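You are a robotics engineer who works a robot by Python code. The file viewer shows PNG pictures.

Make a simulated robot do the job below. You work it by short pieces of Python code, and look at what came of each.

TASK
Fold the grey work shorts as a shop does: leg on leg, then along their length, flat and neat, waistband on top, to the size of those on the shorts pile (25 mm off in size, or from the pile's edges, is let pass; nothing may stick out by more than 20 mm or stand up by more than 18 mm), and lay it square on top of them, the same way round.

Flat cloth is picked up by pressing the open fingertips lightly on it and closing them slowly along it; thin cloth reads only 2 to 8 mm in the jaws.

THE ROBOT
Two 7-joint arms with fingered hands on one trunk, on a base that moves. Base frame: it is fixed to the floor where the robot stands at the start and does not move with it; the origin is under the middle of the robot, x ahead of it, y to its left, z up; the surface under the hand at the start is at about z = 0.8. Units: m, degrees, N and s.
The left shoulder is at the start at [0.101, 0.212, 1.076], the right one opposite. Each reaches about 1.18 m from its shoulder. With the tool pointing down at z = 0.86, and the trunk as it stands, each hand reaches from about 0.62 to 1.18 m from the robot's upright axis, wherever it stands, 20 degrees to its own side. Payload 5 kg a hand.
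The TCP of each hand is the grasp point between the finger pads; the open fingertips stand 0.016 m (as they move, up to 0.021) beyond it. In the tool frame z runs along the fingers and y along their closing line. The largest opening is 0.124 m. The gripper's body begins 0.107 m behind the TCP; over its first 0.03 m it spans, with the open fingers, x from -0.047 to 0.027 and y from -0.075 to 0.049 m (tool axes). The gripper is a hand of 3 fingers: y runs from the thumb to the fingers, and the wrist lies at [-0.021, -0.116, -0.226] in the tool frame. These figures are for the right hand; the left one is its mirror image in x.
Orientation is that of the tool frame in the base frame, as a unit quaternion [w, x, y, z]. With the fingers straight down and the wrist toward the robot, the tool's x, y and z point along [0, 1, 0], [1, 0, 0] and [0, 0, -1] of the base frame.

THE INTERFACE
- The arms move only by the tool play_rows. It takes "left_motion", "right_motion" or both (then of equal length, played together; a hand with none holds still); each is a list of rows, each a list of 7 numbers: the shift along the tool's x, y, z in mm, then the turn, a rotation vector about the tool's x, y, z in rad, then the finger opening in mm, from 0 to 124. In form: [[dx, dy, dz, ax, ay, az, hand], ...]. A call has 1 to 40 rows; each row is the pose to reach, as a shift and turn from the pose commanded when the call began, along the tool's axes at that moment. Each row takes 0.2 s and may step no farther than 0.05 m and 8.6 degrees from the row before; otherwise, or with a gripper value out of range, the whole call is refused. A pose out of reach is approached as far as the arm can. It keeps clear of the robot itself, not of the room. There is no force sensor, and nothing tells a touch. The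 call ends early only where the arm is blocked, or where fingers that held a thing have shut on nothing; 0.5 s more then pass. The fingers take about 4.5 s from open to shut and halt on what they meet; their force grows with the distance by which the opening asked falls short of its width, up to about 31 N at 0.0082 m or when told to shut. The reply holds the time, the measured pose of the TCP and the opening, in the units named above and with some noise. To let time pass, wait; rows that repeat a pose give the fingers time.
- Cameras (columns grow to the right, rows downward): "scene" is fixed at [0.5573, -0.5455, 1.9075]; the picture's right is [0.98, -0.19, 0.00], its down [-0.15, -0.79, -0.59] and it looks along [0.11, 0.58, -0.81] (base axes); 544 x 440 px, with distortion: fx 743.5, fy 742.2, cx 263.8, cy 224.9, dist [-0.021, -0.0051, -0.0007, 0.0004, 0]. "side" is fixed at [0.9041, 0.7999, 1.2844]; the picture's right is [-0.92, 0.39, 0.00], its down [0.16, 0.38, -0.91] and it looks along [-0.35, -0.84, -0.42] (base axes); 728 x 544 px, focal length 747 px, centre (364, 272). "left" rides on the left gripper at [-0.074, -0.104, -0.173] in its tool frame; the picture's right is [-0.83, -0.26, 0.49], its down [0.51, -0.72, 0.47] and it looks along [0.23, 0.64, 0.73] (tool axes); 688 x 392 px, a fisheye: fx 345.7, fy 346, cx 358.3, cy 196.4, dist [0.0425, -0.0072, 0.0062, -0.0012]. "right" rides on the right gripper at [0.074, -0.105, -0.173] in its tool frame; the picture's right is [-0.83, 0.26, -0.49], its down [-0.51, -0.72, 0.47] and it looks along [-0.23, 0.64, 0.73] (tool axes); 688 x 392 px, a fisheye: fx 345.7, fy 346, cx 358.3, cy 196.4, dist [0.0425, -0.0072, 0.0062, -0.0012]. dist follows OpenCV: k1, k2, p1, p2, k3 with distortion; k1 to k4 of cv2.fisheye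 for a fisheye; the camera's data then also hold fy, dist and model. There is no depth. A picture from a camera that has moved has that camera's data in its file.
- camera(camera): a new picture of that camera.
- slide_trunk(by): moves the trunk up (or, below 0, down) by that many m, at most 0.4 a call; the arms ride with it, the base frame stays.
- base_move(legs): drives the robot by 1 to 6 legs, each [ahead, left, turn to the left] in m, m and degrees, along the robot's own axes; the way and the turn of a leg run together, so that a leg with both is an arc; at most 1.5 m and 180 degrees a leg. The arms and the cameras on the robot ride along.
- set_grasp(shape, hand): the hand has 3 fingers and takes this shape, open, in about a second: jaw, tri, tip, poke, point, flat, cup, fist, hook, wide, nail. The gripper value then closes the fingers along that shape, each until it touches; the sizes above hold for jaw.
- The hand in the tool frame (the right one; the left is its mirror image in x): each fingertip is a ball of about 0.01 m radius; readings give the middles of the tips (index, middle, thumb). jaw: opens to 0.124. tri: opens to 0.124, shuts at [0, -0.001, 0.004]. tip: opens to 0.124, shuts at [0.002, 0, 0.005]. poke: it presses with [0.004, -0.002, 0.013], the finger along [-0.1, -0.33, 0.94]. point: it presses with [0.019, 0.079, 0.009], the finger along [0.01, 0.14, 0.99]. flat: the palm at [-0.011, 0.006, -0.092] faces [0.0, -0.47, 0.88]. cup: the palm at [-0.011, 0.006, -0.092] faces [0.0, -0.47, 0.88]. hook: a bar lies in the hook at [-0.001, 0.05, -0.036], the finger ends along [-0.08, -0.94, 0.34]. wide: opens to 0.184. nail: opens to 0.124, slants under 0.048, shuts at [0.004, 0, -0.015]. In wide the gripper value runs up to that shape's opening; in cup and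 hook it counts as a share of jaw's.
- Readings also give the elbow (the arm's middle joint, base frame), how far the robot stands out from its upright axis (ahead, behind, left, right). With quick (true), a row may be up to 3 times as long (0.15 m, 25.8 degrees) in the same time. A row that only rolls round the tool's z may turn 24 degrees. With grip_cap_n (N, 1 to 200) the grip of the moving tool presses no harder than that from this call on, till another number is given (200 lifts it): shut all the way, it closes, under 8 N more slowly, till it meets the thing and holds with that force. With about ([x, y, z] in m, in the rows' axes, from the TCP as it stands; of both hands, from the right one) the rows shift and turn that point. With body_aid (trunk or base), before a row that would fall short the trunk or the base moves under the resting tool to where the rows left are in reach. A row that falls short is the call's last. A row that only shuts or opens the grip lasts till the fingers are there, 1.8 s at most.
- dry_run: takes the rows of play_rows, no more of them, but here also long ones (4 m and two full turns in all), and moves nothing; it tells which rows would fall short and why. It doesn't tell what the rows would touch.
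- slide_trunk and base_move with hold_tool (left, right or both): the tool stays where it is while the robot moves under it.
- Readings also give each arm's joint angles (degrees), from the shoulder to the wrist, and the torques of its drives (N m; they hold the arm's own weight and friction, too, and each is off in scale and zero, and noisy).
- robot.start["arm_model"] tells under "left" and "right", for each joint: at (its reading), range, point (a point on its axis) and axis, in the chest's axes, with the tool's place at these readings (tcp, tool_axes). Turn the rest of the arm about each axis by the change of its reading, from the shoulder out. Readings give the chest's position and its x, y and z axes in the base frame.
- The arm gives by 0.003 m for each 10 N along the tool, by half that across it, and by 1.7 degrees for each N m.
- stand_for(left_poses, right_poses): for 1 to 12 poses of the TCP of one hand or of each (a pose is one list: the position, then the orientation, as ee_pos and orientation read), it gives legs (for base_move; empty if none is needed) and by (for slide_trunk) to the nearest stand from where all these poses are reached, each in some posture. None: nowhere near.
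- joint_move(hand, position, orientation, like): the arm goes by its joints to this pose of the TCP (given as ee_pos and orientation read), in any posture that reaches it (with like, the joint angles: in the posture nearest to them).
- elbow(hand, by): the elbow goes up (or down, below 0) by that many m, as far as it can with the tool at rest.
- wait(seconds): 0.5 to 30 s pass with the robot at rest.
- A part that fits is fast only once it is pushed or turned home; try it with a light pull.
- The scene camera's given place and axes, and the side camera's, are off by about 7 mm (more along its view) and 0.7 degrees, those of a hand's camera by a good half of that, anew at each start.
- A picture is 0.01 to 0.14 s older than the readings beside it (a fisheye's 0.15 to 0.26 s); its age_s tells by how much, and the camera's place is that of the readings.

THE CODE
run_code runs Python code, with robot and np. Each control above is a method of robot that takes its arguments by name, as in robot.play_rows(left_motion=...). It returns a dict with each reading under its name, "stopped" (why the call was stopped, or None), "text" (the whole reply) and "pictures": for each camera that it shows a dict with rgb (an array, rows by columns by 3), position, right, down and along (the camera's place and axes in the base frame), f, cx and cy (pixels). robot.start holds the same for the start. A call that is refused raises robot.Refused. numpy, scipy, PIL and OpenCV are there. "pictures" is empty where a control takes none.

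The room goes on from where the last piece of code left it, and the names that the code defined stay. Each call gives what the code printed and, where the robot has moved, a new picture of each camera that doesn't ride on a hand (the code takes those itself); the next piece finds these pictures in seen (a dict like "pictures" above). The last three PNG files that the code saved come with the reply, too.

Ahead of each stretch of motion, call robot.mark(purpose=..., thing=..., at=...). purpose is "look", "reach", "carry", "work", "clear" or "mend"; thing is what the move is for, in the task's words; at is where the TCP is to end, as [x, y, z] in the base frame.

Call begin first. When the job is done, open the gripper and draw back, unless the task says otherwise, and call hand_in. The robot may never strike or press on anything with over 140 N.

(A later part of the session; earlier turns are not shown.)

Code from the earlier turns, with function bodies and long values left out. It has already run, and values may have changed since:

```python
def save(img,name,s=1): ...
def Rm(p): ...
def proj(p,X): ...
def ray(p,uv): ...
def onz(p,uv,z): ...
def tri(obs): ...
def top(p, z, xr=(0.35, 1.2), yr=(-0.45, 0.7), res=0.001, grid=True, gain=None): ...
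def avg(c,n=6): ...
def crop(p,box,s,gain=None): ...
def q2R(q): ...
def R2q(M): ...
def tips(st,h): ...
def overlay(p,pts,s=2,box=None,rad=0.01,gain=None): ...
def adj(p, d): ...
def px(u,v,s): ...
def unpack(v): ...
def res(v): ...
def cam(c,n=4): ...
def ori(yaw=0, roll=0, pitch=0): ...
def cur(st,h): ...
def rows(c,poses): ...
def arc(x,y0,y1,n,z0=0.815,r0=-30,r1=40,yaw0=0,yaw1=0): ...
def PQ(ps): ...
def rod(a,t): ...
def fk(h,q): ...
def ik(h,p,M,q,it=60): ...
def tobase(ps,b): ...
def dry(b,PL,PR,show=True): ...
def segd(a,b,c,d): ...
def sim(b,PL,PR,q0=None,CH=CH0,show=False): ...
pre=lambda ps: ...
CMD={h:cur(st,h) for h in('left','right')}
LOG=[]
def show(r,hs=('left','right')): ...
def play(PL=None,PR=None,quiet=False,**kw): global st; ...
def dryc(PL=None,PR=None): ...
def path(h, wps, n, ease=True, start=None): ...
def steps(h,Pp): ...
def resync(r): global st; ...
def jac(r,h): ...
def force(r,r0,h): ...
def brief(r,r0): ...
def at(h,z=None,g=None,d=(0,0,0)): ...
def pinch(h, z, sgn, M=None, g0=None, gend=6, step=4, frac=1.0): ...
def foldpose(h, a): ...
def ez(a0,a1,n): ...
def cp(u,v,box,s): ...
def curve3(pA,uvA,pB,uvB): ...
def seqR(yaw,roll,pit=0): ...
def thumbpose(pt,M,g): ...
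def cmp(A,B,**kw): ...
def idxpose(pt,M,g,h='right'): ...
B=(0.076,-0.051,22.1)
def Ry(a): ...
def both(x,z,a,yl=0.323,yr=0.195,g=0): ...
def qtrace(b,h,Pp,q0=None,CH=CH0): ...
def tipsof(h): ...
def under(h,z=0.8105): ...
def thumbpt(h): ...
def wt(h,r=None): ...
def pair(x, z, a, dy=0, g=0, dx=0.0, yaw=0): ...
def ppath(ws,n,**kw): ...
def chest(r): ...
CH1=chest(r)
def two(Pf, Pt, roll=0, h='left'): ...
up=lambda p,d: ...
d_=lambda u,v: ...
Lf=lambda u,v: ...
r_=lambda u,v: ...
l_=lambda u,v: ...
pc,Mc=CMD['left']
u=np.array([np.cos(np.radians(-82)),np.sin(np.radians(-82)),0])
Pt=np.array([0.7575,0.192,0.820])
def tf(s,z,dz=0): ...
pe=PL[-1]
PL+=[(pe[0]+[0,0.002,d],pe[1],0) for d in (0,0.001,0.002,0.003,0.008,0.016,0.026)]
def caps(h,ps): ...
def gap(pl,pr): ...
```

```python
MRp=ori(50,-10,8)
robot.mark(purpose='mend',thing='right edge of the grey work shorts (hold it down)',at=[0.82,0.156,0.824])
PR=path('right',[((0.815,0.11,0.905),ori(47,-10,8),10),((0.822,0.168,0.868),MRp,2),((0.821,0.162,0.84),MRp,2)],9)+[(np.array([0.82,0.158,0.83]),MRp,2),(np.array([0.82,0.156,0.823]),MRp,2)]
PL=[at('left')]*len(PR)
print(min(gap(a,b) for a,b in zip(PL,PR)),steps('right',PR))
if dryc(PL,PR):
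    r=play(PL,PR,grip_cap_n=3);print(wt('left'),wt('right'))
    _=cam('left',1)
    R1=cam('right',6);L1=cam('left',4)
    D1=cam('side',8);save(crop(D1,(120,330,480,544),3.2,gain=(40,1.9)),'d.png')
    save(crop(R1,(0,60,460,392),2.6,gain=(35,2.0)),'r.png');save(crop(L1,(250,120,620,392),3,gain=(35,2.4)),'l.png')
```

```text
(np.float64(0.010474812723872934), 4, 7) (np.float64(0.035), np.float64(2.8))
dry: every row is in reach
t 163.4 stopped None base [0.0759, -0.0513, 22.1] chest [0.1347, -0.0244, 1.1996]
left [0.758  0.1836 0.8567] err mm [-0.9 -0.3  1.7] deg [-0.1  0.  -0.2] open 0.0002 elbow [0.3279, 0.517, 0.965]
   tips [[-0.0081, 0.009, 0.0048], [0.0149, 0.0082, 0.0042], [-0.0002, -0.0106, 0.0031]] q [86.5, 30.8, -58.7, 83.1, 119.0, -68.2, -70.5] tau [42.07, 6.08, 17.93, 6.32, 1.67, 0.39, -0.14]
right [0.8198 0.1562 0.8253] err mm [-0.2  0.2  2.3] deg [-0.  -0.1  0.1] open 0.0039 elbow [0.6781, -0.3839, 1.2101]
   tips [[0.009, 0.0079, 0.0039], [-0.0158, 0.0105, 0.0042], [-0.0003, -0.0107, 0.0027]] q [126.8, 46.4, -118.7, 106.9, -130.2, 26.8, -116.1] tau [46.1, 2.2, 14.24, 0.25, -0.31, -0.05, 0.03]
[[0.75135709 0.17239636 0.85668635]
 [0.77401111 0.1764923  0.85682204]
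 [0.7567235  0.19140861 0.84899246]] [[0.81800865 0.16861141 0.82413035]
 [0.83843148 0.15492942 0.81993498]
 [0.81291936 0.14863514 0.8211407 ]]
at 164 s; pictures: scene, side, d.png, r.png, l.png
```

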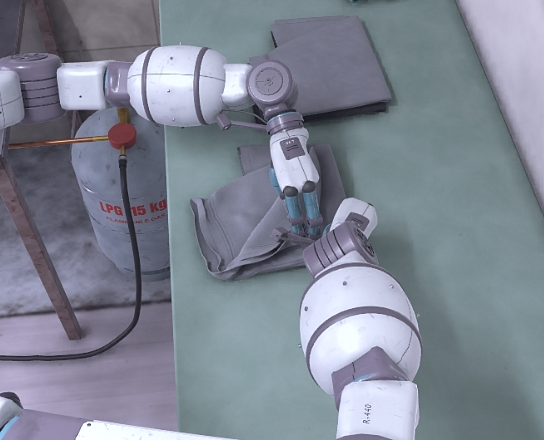

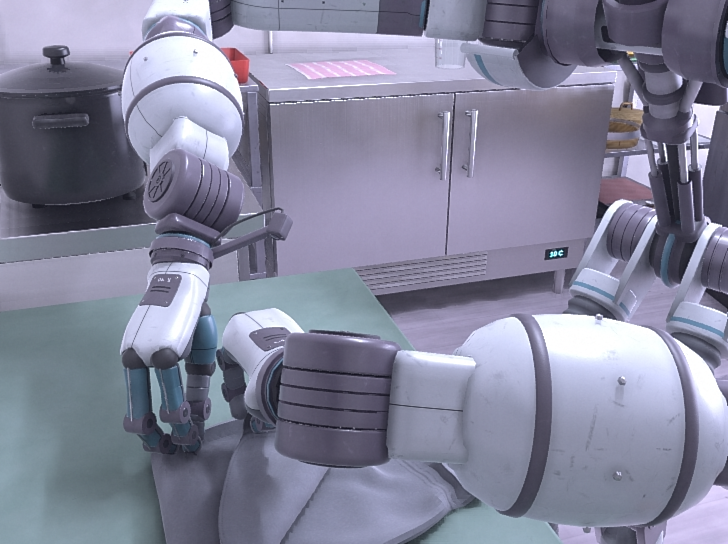

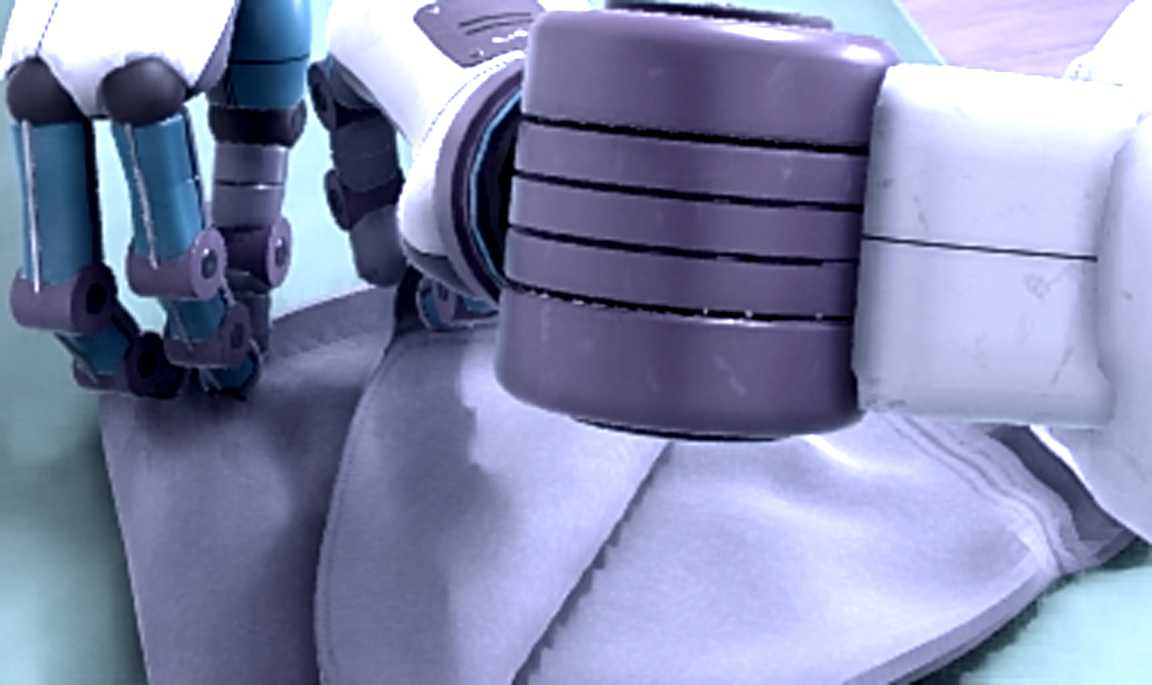

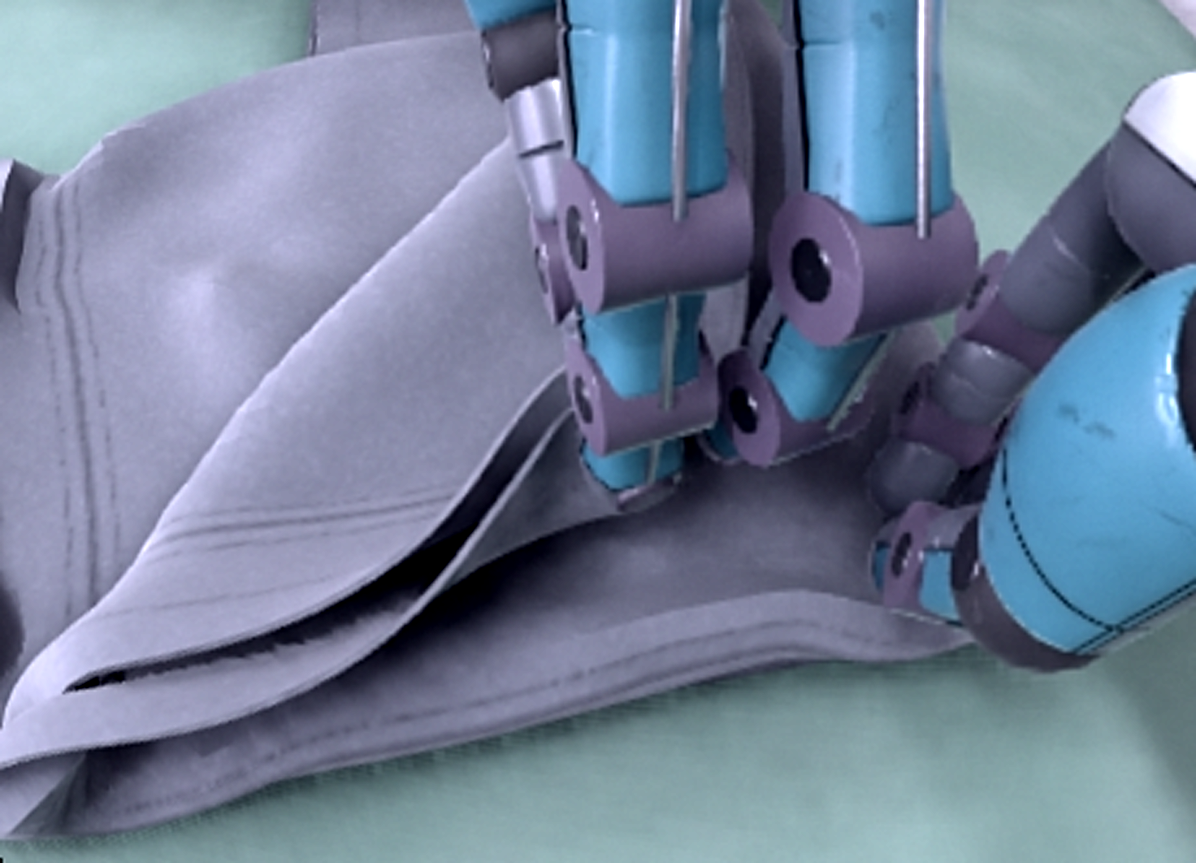

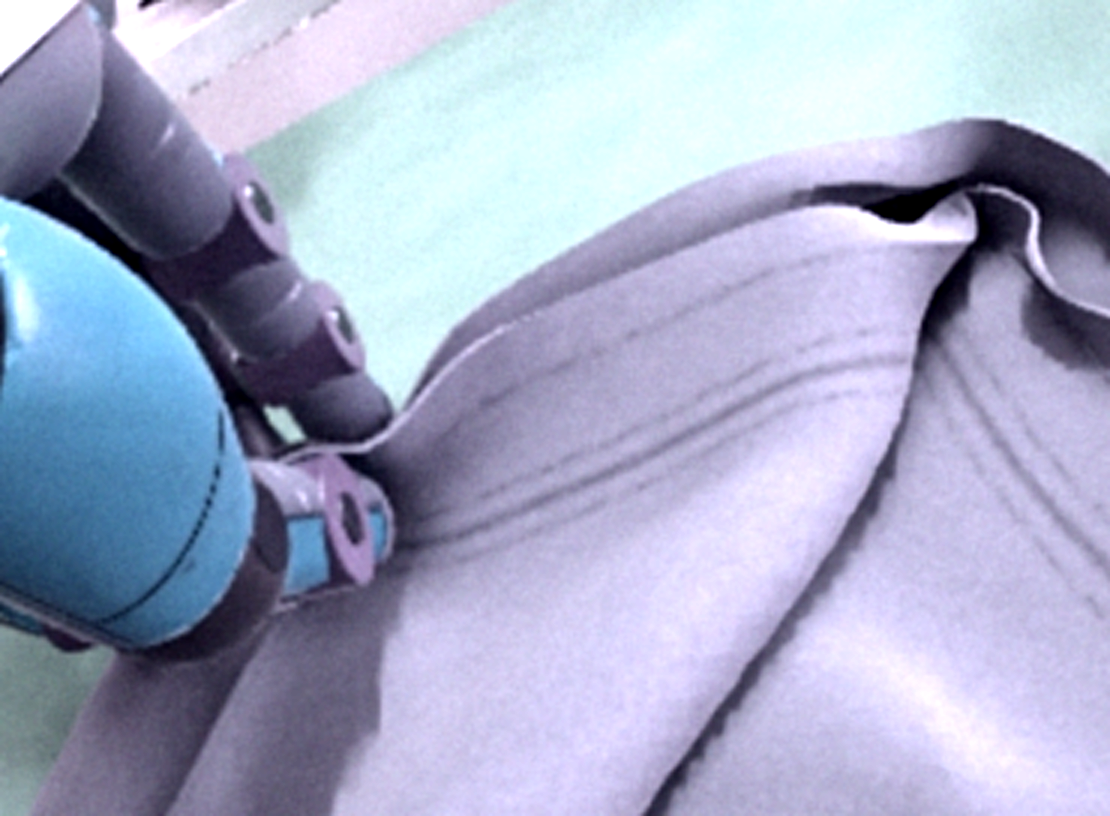

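```python
robot.mark(purpose='mend',thing='loose waist corner of the grey work shorts',at=[0.612,0.298,0.842])
PL=path('left',[((0.738,0.2,0.882),ori(-70,0,24),0),((0.69,0.24,0.897),ori(-46,0,22),0),((0.645,0.275,0.875),ori(-24,0,28),0),((0.617,0.296,0.848),ori(-12,0,33),0)],15)
print(min(gap(a,at('right')) for a in PL),steps('left',PL),sim(B,PL,[at('right')]*len(PL),CH=CH1))
if dryc(PL):
    r=play(PL,grip_cap_n=7);print(wt('left'),wt('right'))
    _=cam('left',1)
    R1=cam('right',6);L1=cam('left',4);S1=cam('scene',6)
    D1=cam('side',8);save(crop(D1,(120,330,540,544),2.8,gain=(40,1.9)),'d.png')
    save(np.vstack([crop(L1,(0,0,688,392),1.4,gain=(30,1.6)),crop(R1,(0,0,688,392),1.4,gain=(30,1.6))]),'l.png')
    save(crop(S1,(160,110,400,300),4.5,gain=(40,1.9)),'s.png')
```

```text
(np.float64(0.02886265363618437), 4, 9) (np.float64(0.017), np.float64(6.4)) Lerr 0.000 Lmarg 11 Rerr 0.000 Rmarg 37 dist 0.08
dry: every row is in reach
time: 168.1
left_ee_pos: [0.6261, 0.2908, 0.8604]
left_orientation: [0.219, 0.767, 0.581, 0.163]
left_opening: 0.0
left_shape: jaw
left_fingertips: [[-0.009, 0.0086, 0.0051], [0.015, 0.0073, 0.0045], [0.0017, -0.011, 0.0021]]
left_joint angles: [58.9, 61.5, -48.9, 131.2, 22.6, -32.6, 41.0]
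left_joint torques: [22.26, 19.69, 16.33, 6.98, -0.47, 1.49, -0.18]
left_elbow: [0.05, 0.6089, 0.978]
right_ee_pos: [0.8199, 0.1562, 0.8252]
right_orientation: [-0.057, 0.346, 0.932, 0.094]
right_opening: 0.003
right_shape: jaw
right_fingertips: [[0.009, 0.0079, 0.0039], [-0.0161, 0.0104, 0.0039], [-0.0003, -0.0107, 0.0027]]
right_joint angles: [126.9, 46.4, -118.8, 107.0, -130.1, 26.9, -116.2]
right_joint torques: [48.23, 1.37, 15.7, 1.3, -0.25, -0.14, -0.23]
right_elbow: [0.6781, -0.3839, 1.2101]
left joints allow a turn about the tool's z of: [20.0, -130.0]
trunk travel left (down, up): [-0.384, 0.18]
robot x, y, heading: [0.0758, -0.0513, 22.1]
stands out: [0.84, 0.28, 0.71, 0.63]
chest position: [0.1352, -0.0243, 1.1994]
chest axes: [[0.7976, 0.3208, -0.5109], [-0.373, 0.9278, 0.0001], [0.474, 0.1905, 0.8597]]
stopped in row 15 (left hand): the arm was blocked; the commanded pose is now the measured one
t 168.1 stopped stopped in row 15 (left hand): the arm was blocked; the commanded pose is now the measured one base [0.0758, -0.0513, 22.1] chest [0.1352, -0.0243, 1.1994]
left [0.6261 0.2908 0.8604] err mm [ 9.1 -5.2 12.4] deg [ 0.1  1.3 -3.8] open 0.0 elbow [0.05, 0.6089, 0.978]
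   tips [[-0.009, 0.0086, 0.0051], [0.015, 0.0073, 0.0045], [0.0017, -0.011, 0.0021]] q [58.9, 61.5, -48.9, 131.2, 22.6, -32.6, 41.0] tau [22.26, 19.69, 16.33, 6.98, -0.47, 1.49, -0.18]
right [0.8199 0.1562 0.8252] err mm [-0.1  0.2  2.2] deg [-0.2 -0.1 -0. ] open 0.003 elbow [0.6781, -0.3839, 1.2101]
   tips [[0.009, 0.0079, 0.0039], [-0.0161, 0.0104, 0.0039], [-0.0003, -0.0107, 0.0027]] q [126.9, 46.4, -118.8, 107.0, -130.1, 26.9, -116.2] tau [48.23, 1.37, 15.7, 1.3, -0.25, -0.14, -0.23]
[[0.63327204 0.27942085 0.86061614]
 [0.63843243 0.30290154 0.86033761]
 [0.61860648 0.29465    0.85282869]] [[0.81812933 0.16861219 0.82400738]
 [0.83869756 0.15455734 0.82004896]
 [0.81300248 0.14863899 0.82106172]]
at 168 s; pictures: scene, side, d.png, l.png, s.png
```

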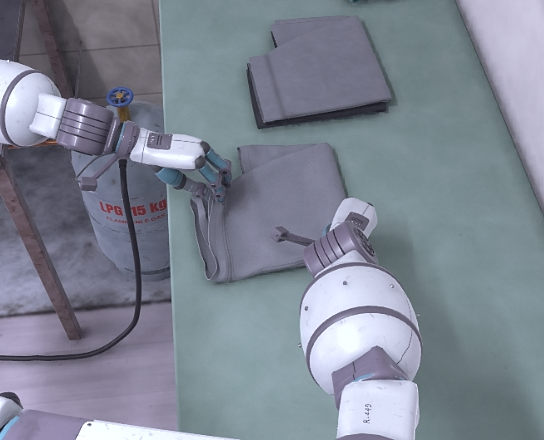

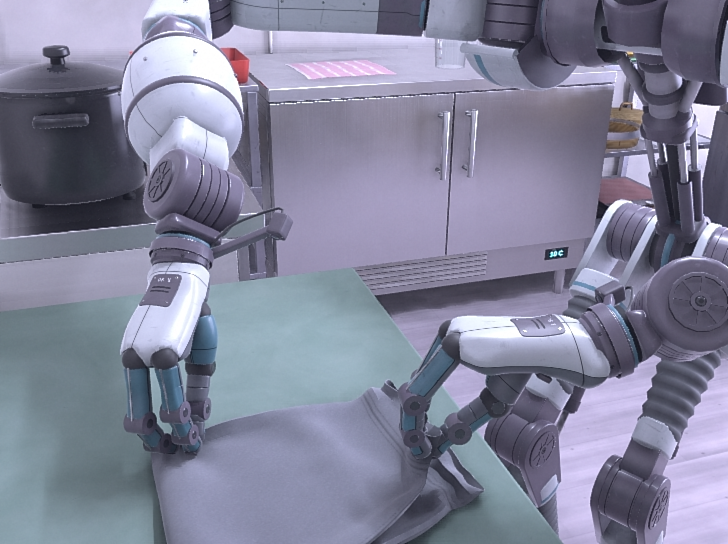

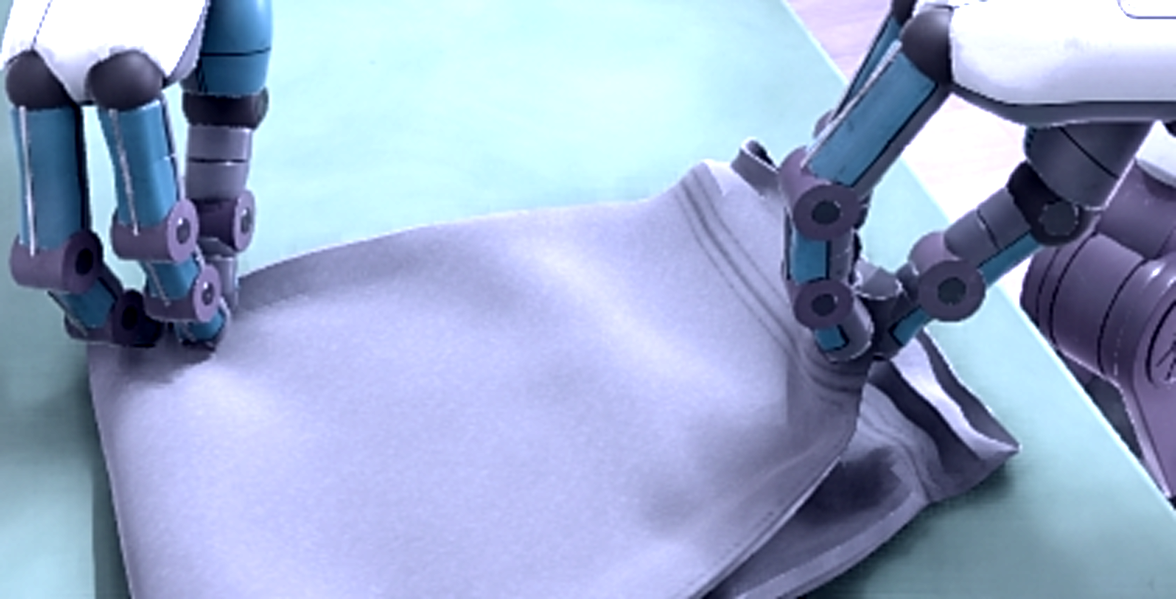

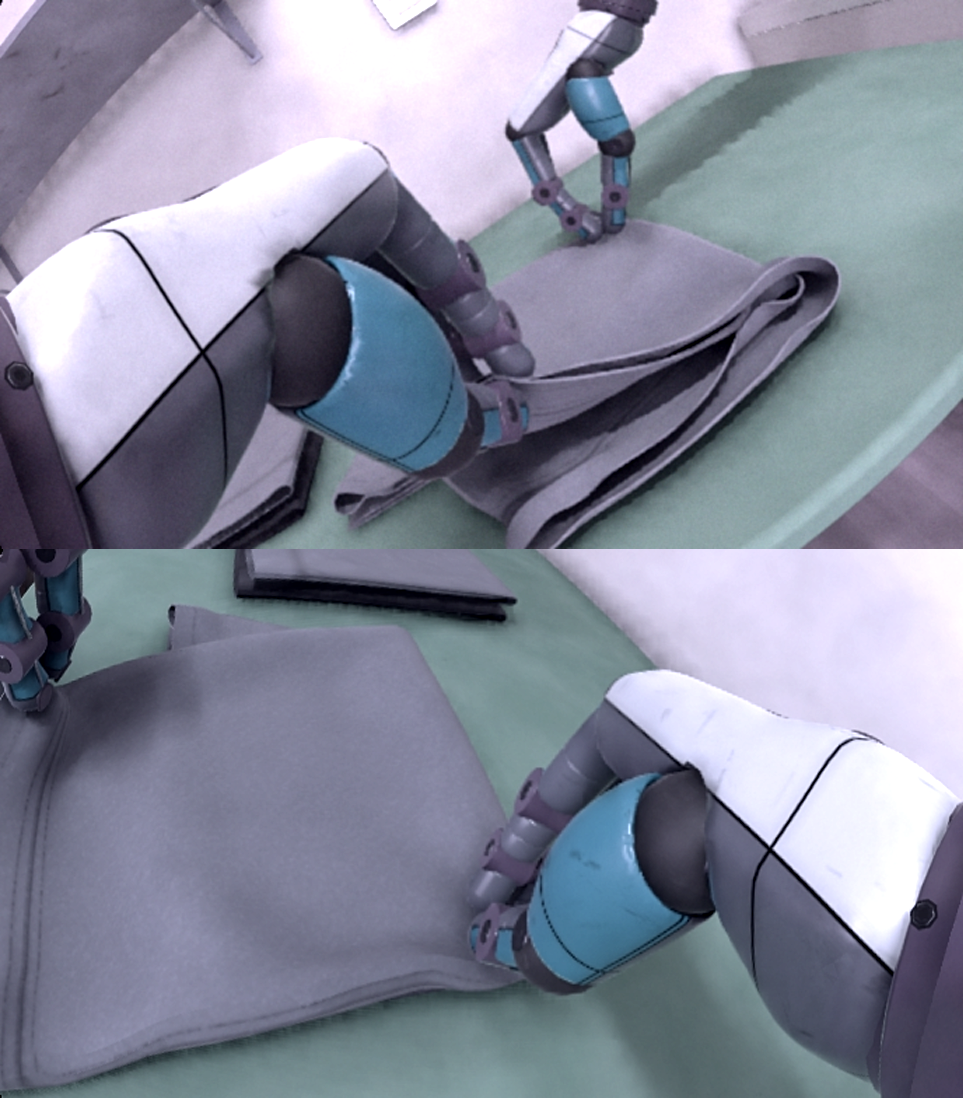

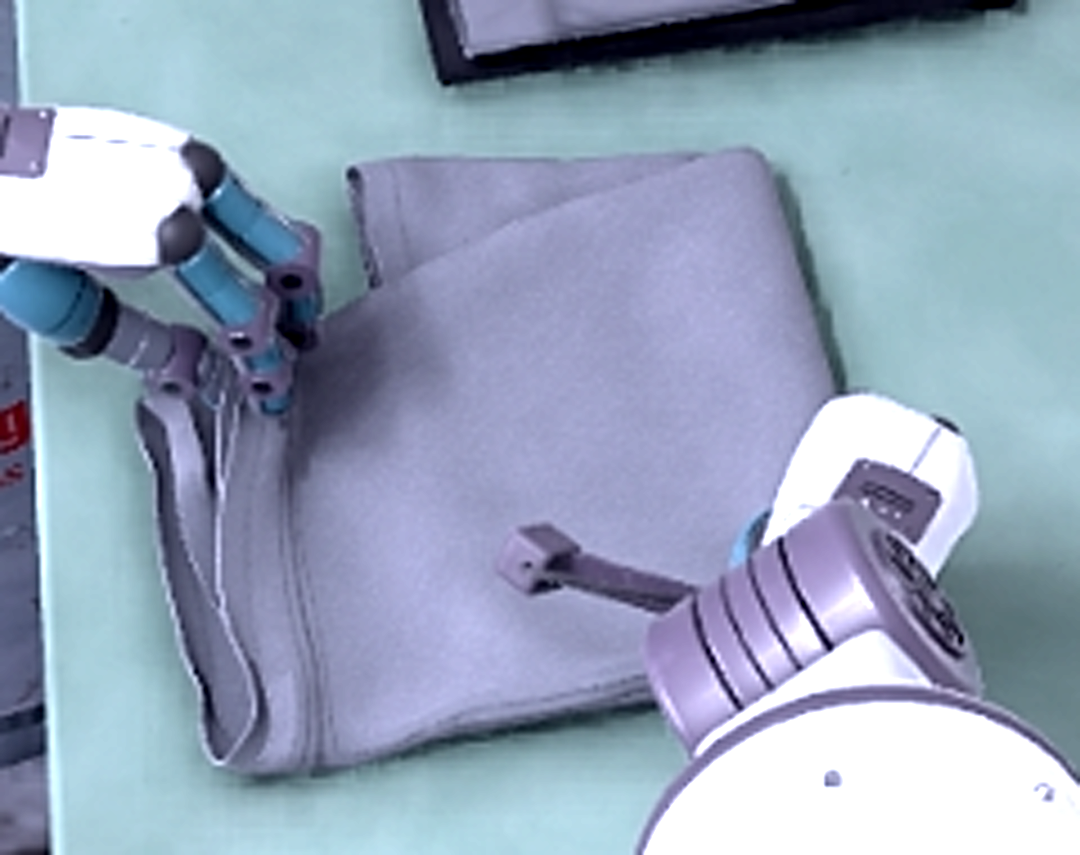

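```python
CMD['left']=cur(r,'left')
S1=cam('scene',10)
save(np.hstack([top(S1,0.815,(0.54,0.92),(0.1,0.48),0.00065,gain=(50,2.0)),top(D1,0.815,(0.54,0.92),(0.06,0.41),0.00065,gain=(50,1.8))]),'t.png')
save(crop(L1,(330,150,620,392),4,gain=(35,2.4)),'l.png')
for x,y,z,yaw,pit in [(0.617,0.296,0.848,-12,33),(0.626,0.297,0.845,-12,20),(0.62,0.30,0.84,-12,15),(0.595,0.305,0.85,-12,10)]:
    qtrace(B,'left',[((x,y,z),ori(yaw,0,pit),0)],CH=CH1)
print([ (l['time'],l['left_elbow']) for l in LOG if l['left_elbow'][0]<0.15])
```

```text
[0.62 0.3  0.85] e0.000 [ 52.  60. -44. 133.  14. -34.  46.] elb [0.03 0.6  0.96] wr [0.41 0.36 0.97]
[0.63 0.3  0.84] e0.000 [ 67.  59. -53. 131.  31. -47.  38.] elb [0.09 0.61 0.98] wr [0.45 0.36 1.02]
[0.62 0.3  0.84] e0.000 [ 70.  59. -56. 130.  37. -52.  37.] elb [0.1  0.62 0.99] wr [0.46 0.36 1.03]
[0.6  0.3  0.85] e0.000 [ 74.  61. -57. 132.  42. -57.  36.] elb [0.1  0.62 1.01] wr [0.45 0.36 1.05]
[(23.5, [0.0961, 0.6481, 0.946]), (38.3, [0.084, 0.6551, 0.9741]), (39.9, [0.0822, 0.652, 0.9611]), (43.9, [0.1009, 0.6651, 1.051]), (79.7, [0.1489, 0.635, 0.916]), (83.1, [0.1341, 0.6592, 1.0071]), (83.9, [0.1341, 0.6592, 1.0071]), (85.2, [0.1341, 0.6592, 1.0071]), (86.4, [0.1341, 0.6592, 1.0071]), (91.0, [0.1331, 0.6599, 1.014]), (131.8, [0.1091, 0.608, 0.9779]), (133.3, [0.073, 0.604, 0.968]), (168.1, [0.05, 0.6089, 0.978])]
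at 168 s; pictures: t.png, l.png
```

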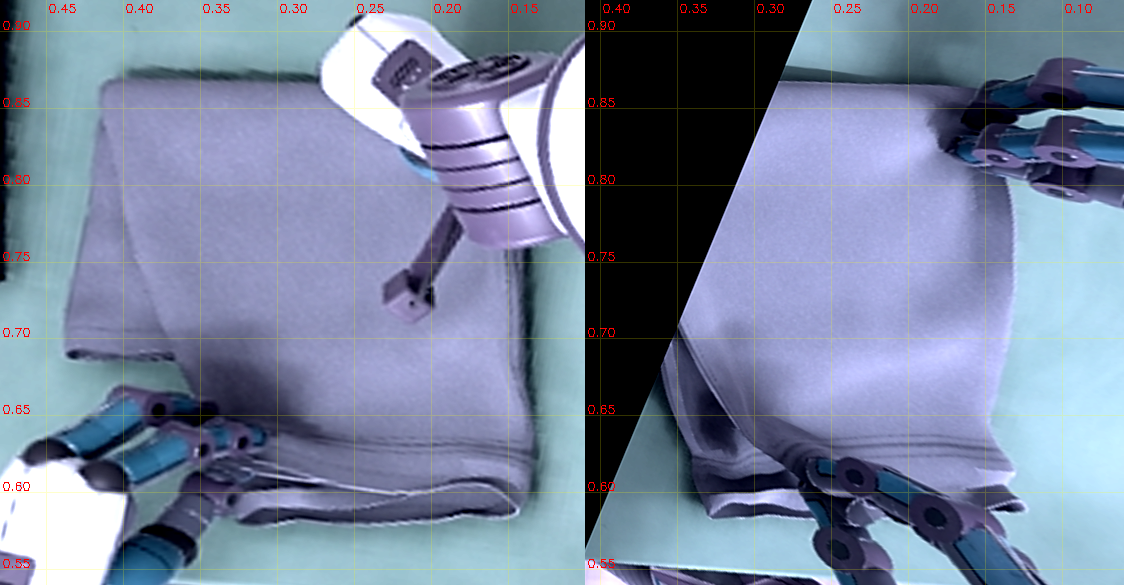

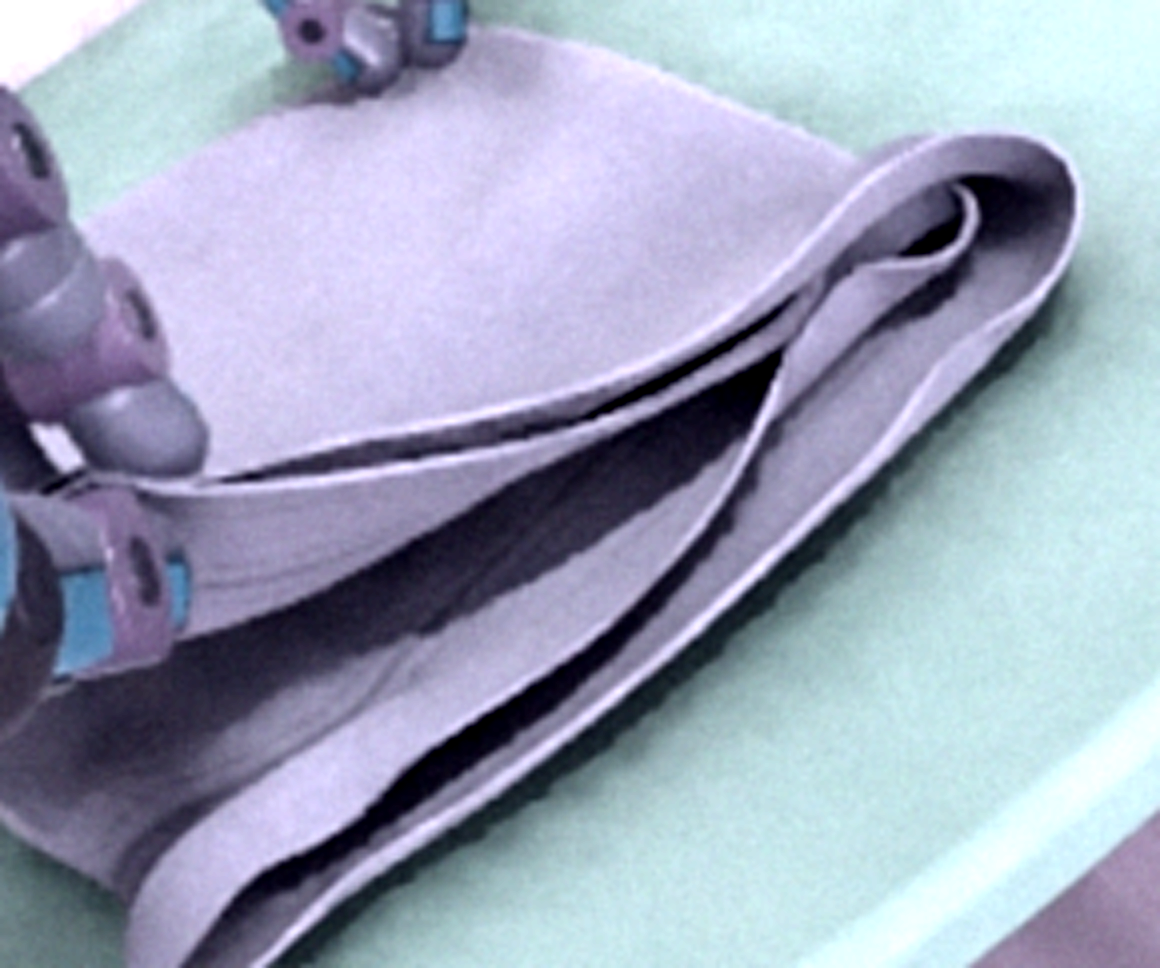

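```python
robot.mark(purpose='mend',thing='waist flap of the grey work shorts (draw it back to size)',at=[0.785,0.16,0.824])
P=lambda *a:np.array(a,float)
PR=[(P(0.82,0.156,0.832),MRp,2)]+path('right',[(P(0.805,0.158,0.853),MRp,2),(P(0.77,0.161,0.856),MRp,2),(P(0.757,0.162,0.84),MRp,2)],5,start=(P(0.82,0.156,0.832),MRp,2))+[(P(0.757,0.162,0.829),MRp,2),(P(0.757,0.162,0.8235),MRp,2)]
PR+=[(P(0.757+d,0.162,0.8235),MRp,2) for d in (0.003,0.008,0.014,0.02,0.025,0.027)]
PL=path('left',[(P(0.624,0.298,0.85),ori(-10,0,18),0)],8)+path('left',[(P(0.628,0.299,0.843),ori(-10,0,16),0)],6,start=(P(0.624,0.298,0.85),ori(-10,0,18),0))
print(min(gap(a,b) for a,b in zip(PL,PR)),steps('left',PL),steps('right',PR))
if dryc(PL,PR):
    r=play(PL,PR);print(wt('left'),wt('right'))
    _=cam('left',1)
    R1=cam('right',6);L1=cam('left',4);S1=cam('scene',8);D1=cam('side',8)
    save(crop(D1,(120,330,540,544),2.8,gain=(40,1.9)),'d.png')
    save(np.vstack([crop(L1,(0,0,688,392),1.4,gain=(30,1.6)),crop(R1,(0,0,688,392),1.4,gain=(30,1.6))]),'l.png')
    save(np.hstack([top(S1,0.815,(0.54,0.92),(0.1,0.48),0.00065,gain=(50,2.0)),top(D1,0.815,(0.54,0.92),(0.06,0.41),0.00065,gain=(50,1.8))]),'t.png')
```

```text
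(np.float64(0.13540747534835845), 0, 0) (np.float64(0.002), np.float64(2.4)) (np.float64(0.023), np.float64(0.0))
dry: every row is in reach
t 171.3 stopped None base [0.0759, -0.0513, 22.1] chest [0.1353, -0.0241, 1.1967]
left [0.6283 0.2989 0.8433] err mm [ 0.3 -0.1  0.3] deg [-0.   0.  -0.2] open 0.0 elbow [0.1051, 0.6091, 0.9769]
   tips [[-0.009, 0.0086, 0.0051], [0.015, 0.0073, 0.0045], [0.0017, -0.011, 0.0021]] q [68.9, 57.4, -53.2, 130.2, 34.6, -53.4, 37.8] tau [24.95, 17.37, 17.06, 6.49, -0.78, 1.38, -0.09]
right [0.784  0.1622 0.8262] err mm [0.  0.2 2.7] deg [-0.2  0.1 -0.1] open 0.0046 elbow [0.6768, -0.39, 1.1991]
   tips [[0.0089, 0.0108, 0.0049], [-0.0145, 0.011, 0.0038], [0.0001, -0.0132, 0.0029]] q [125.6, 47.2, -116.4, 111.9, -135.0, 31.2, -111.4] tau [48.43, 2.82, 15.8, 0.45, -0.46, -0.25, -0.2]
[[0.63621722 0.28832155 0.84077332]
 [0.63909363 0.31219067 0.84097715]
 [0.61876606 0.30234768 0.83824852]] [[0.7841822  0.17691549 0.8243886 ]
 [0.80197494 0.16196188 0.82145291]
 [0.77512731 0.15308591 0.82163177]]
at 171 s; pictures: scene, side, d.png, l.png, t.png
```

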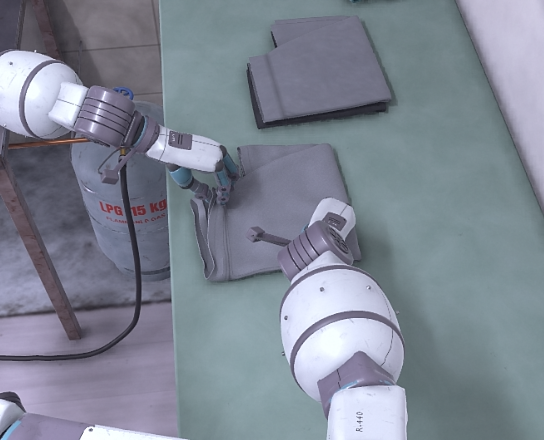

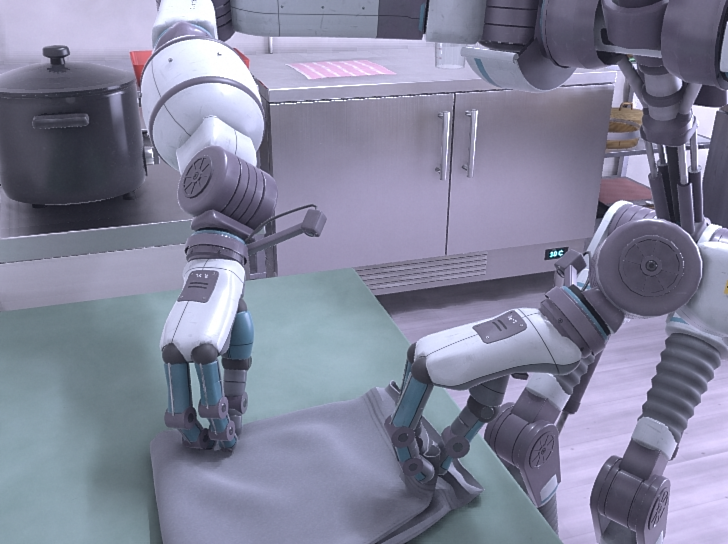

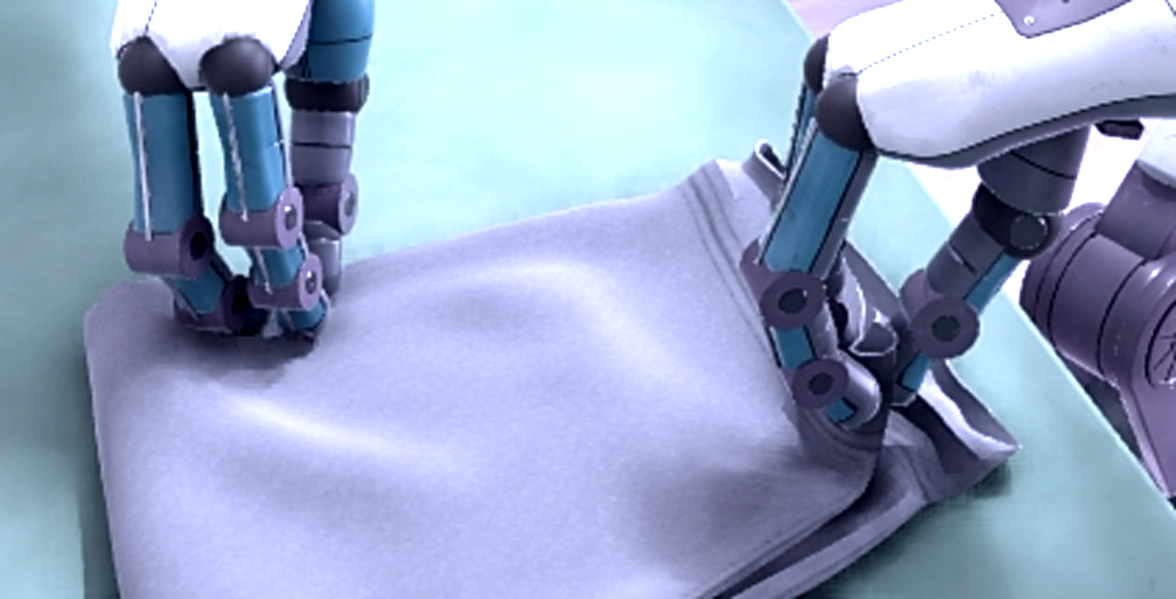

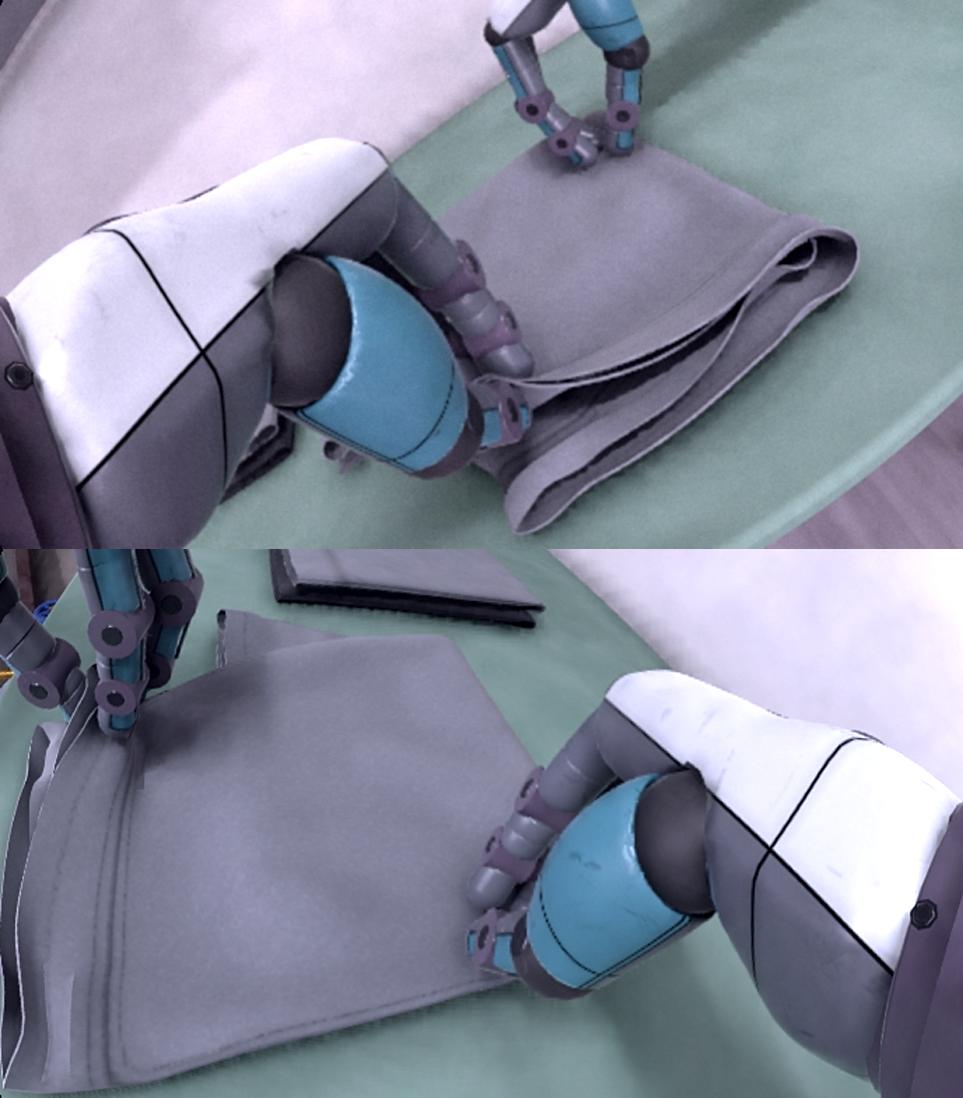

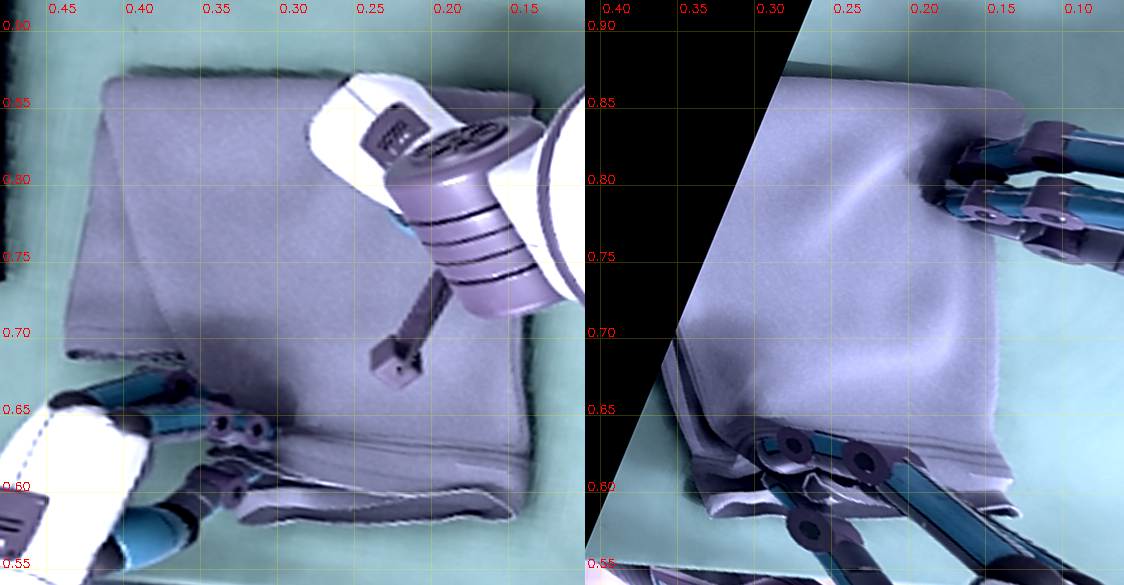

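```python
MRb=ori(35,0,3.5);MLb=ori(-10,0,10)
robot.mark(purpose='mend',thing='waistband of the grey work shorts (lay level, nudge back)',at=[0.607,0.308,0.818])
s0=(P(0.784,0.162,0.835),MRp,2)
PR=[s0]+path('right',[(P(0.755,0.158,0.86),ori(47,-7,7),2),(P(0.66,0.16,0.872),ori(38,-2,4),2),(P(0.62,0.165,0.86),MRb,2),(P(0.615,0.166,0.835),MRb,2)],9,start=s0)+[(P(0.615,0.166,z),MRb,2) for z in (0.824,0.8175)]
PL=path('left',[(P(0.612,0.306,0.838),ori(-10,0,12),0),(P(0.607,0.308,0.826),MLb,0)],10)+[(P(0.607,0.308,z),MLb,0) for z in (0.821,0.8175)]
print(min(gap(a,b) for a,b in zip(PL,PR)),steps('left',PL),steps('right',PR),sim(B,PL,PR,CH=CH1))
qtrace(B,'left',PL[3::4],CH=CH1)
print(dryc(PL,PR))
```

```text
(np.float64(0.06021411286631903), 11, 11) (np.float64(0.005), np.float64(0.9)) (np.float64(0.031), np.float64(3.3)) Lerr 0.000 Lmarg 13 Rerr 0.000 Rmarg 10 dist 0.10
[0.62 0.3  0.84] e0.000 [ 70.  58. -54. 131.  36. -55.  38.] elb [0.1  0.61 0.99] wr [0.46 0.35 1.03]
[0.61 0.31 0.83] e0.000 [ 71.  59. -55. 130.  39. -57.  37.] elb [0.1  0.62 0.99] wr [0.46 0.36 1.03]
[0.61 0.31 0.82] e0.000 [ 70.  59. -56. 130.  38. -56.  37.] elb [0.1  0.61 0.99] wr [0.46 0.36 1.02]
dry: every row is in reach
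True
at 171 s; pictures: scene, side
```

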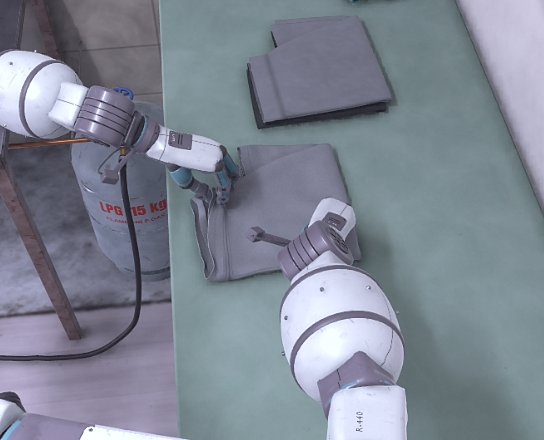

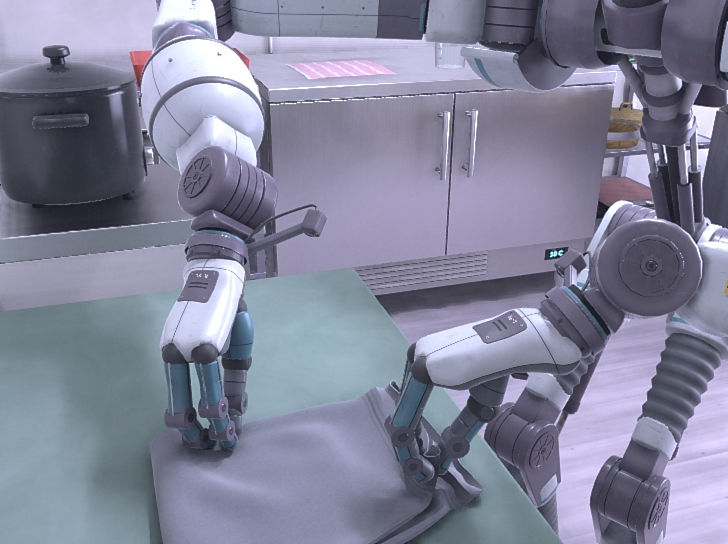

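```python
r=play(PL,PR);print(wt('left'),wt('right'))
def looks(n=6,tz=0.815,xr=(0.54,0.92)):
    global R1,L1,S1,D1
    _=cam('left',1)
    R1=cam('right',n);L1=cam('left',n);S1=cam('scene',n);D1=cam('side',n)
    save(crop(D1,(120,330,540,544),2.8,gain=(40,1.9)),'d.png')
    save(np.vstack([crop(L1,(0,0,688,392),1.4,gain=(30,1.6)),crop(R1,(0,0,688,392),1.4,gain=(30,1.6))]),'l.png')
    save(np.hstack([top(S1,tz,xr,(0.1,0.48),0.00065,gain=(50,2.0)),top(D1,tz,xr,(0.06,0.41),0.00065,gain=(50,1.8))]),'t.png')
looks()
```

```text
t 174.3 stopped None base [0.0758, -0.0513, 22.1] chest [0.1344, -0.0246, 1.2002]
left [0.6064 0.3077 0.8203] err mm [-0.6 -0.3  2.8] deg [ 0.1 -0.1 -0. ] open 0.0 elbow [0.1, 0.612, 0.986]
   tips [[-0.009, 0.0086, 0.0051], [0.0147, 0.0082, 0.0038], [0.0017, -0.011, 0.0021]] q [68.9, 58.3, -54.7, 129.6, 38.1, -56.5, 35.9] tau [21.77, 17.64, 14.42, 4.44, -0.49, 0.27, -0.26]
right [0.6139 0.166  0.8206] err mm [-1.1  0.   3.1] deg [-0.1 -0.1  0.1] open 0.0028 elbow [0.7018, -0.3021, 1.186]
   tips [[0.0089, 0.0108, 0.0049], [-0.0165, 0.0109, 0.0054], [0.0, -0.012, 0.0025]] q [122.3, 36.3, -114.9, 132.5, -148.3, 73.3, -81.3] tau [43.37, 3.63, 13.45, 3.22, -0.78, 0.47, -0.2]
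[[0.61405389 0.29721356 0.81677544]
 [0.61756273 0.32065911 0.81801418]
 [0.59639428 0.31119812 0.81630642]] [[0.61785975 0.17964579 0.81636058]
 [0.63256232 0.15893221 0.81591128]
 [0.60422707 0.1592019  0.81736421]]
at 175 s; pictures: scene, side, d.png, l.png, t.png
```

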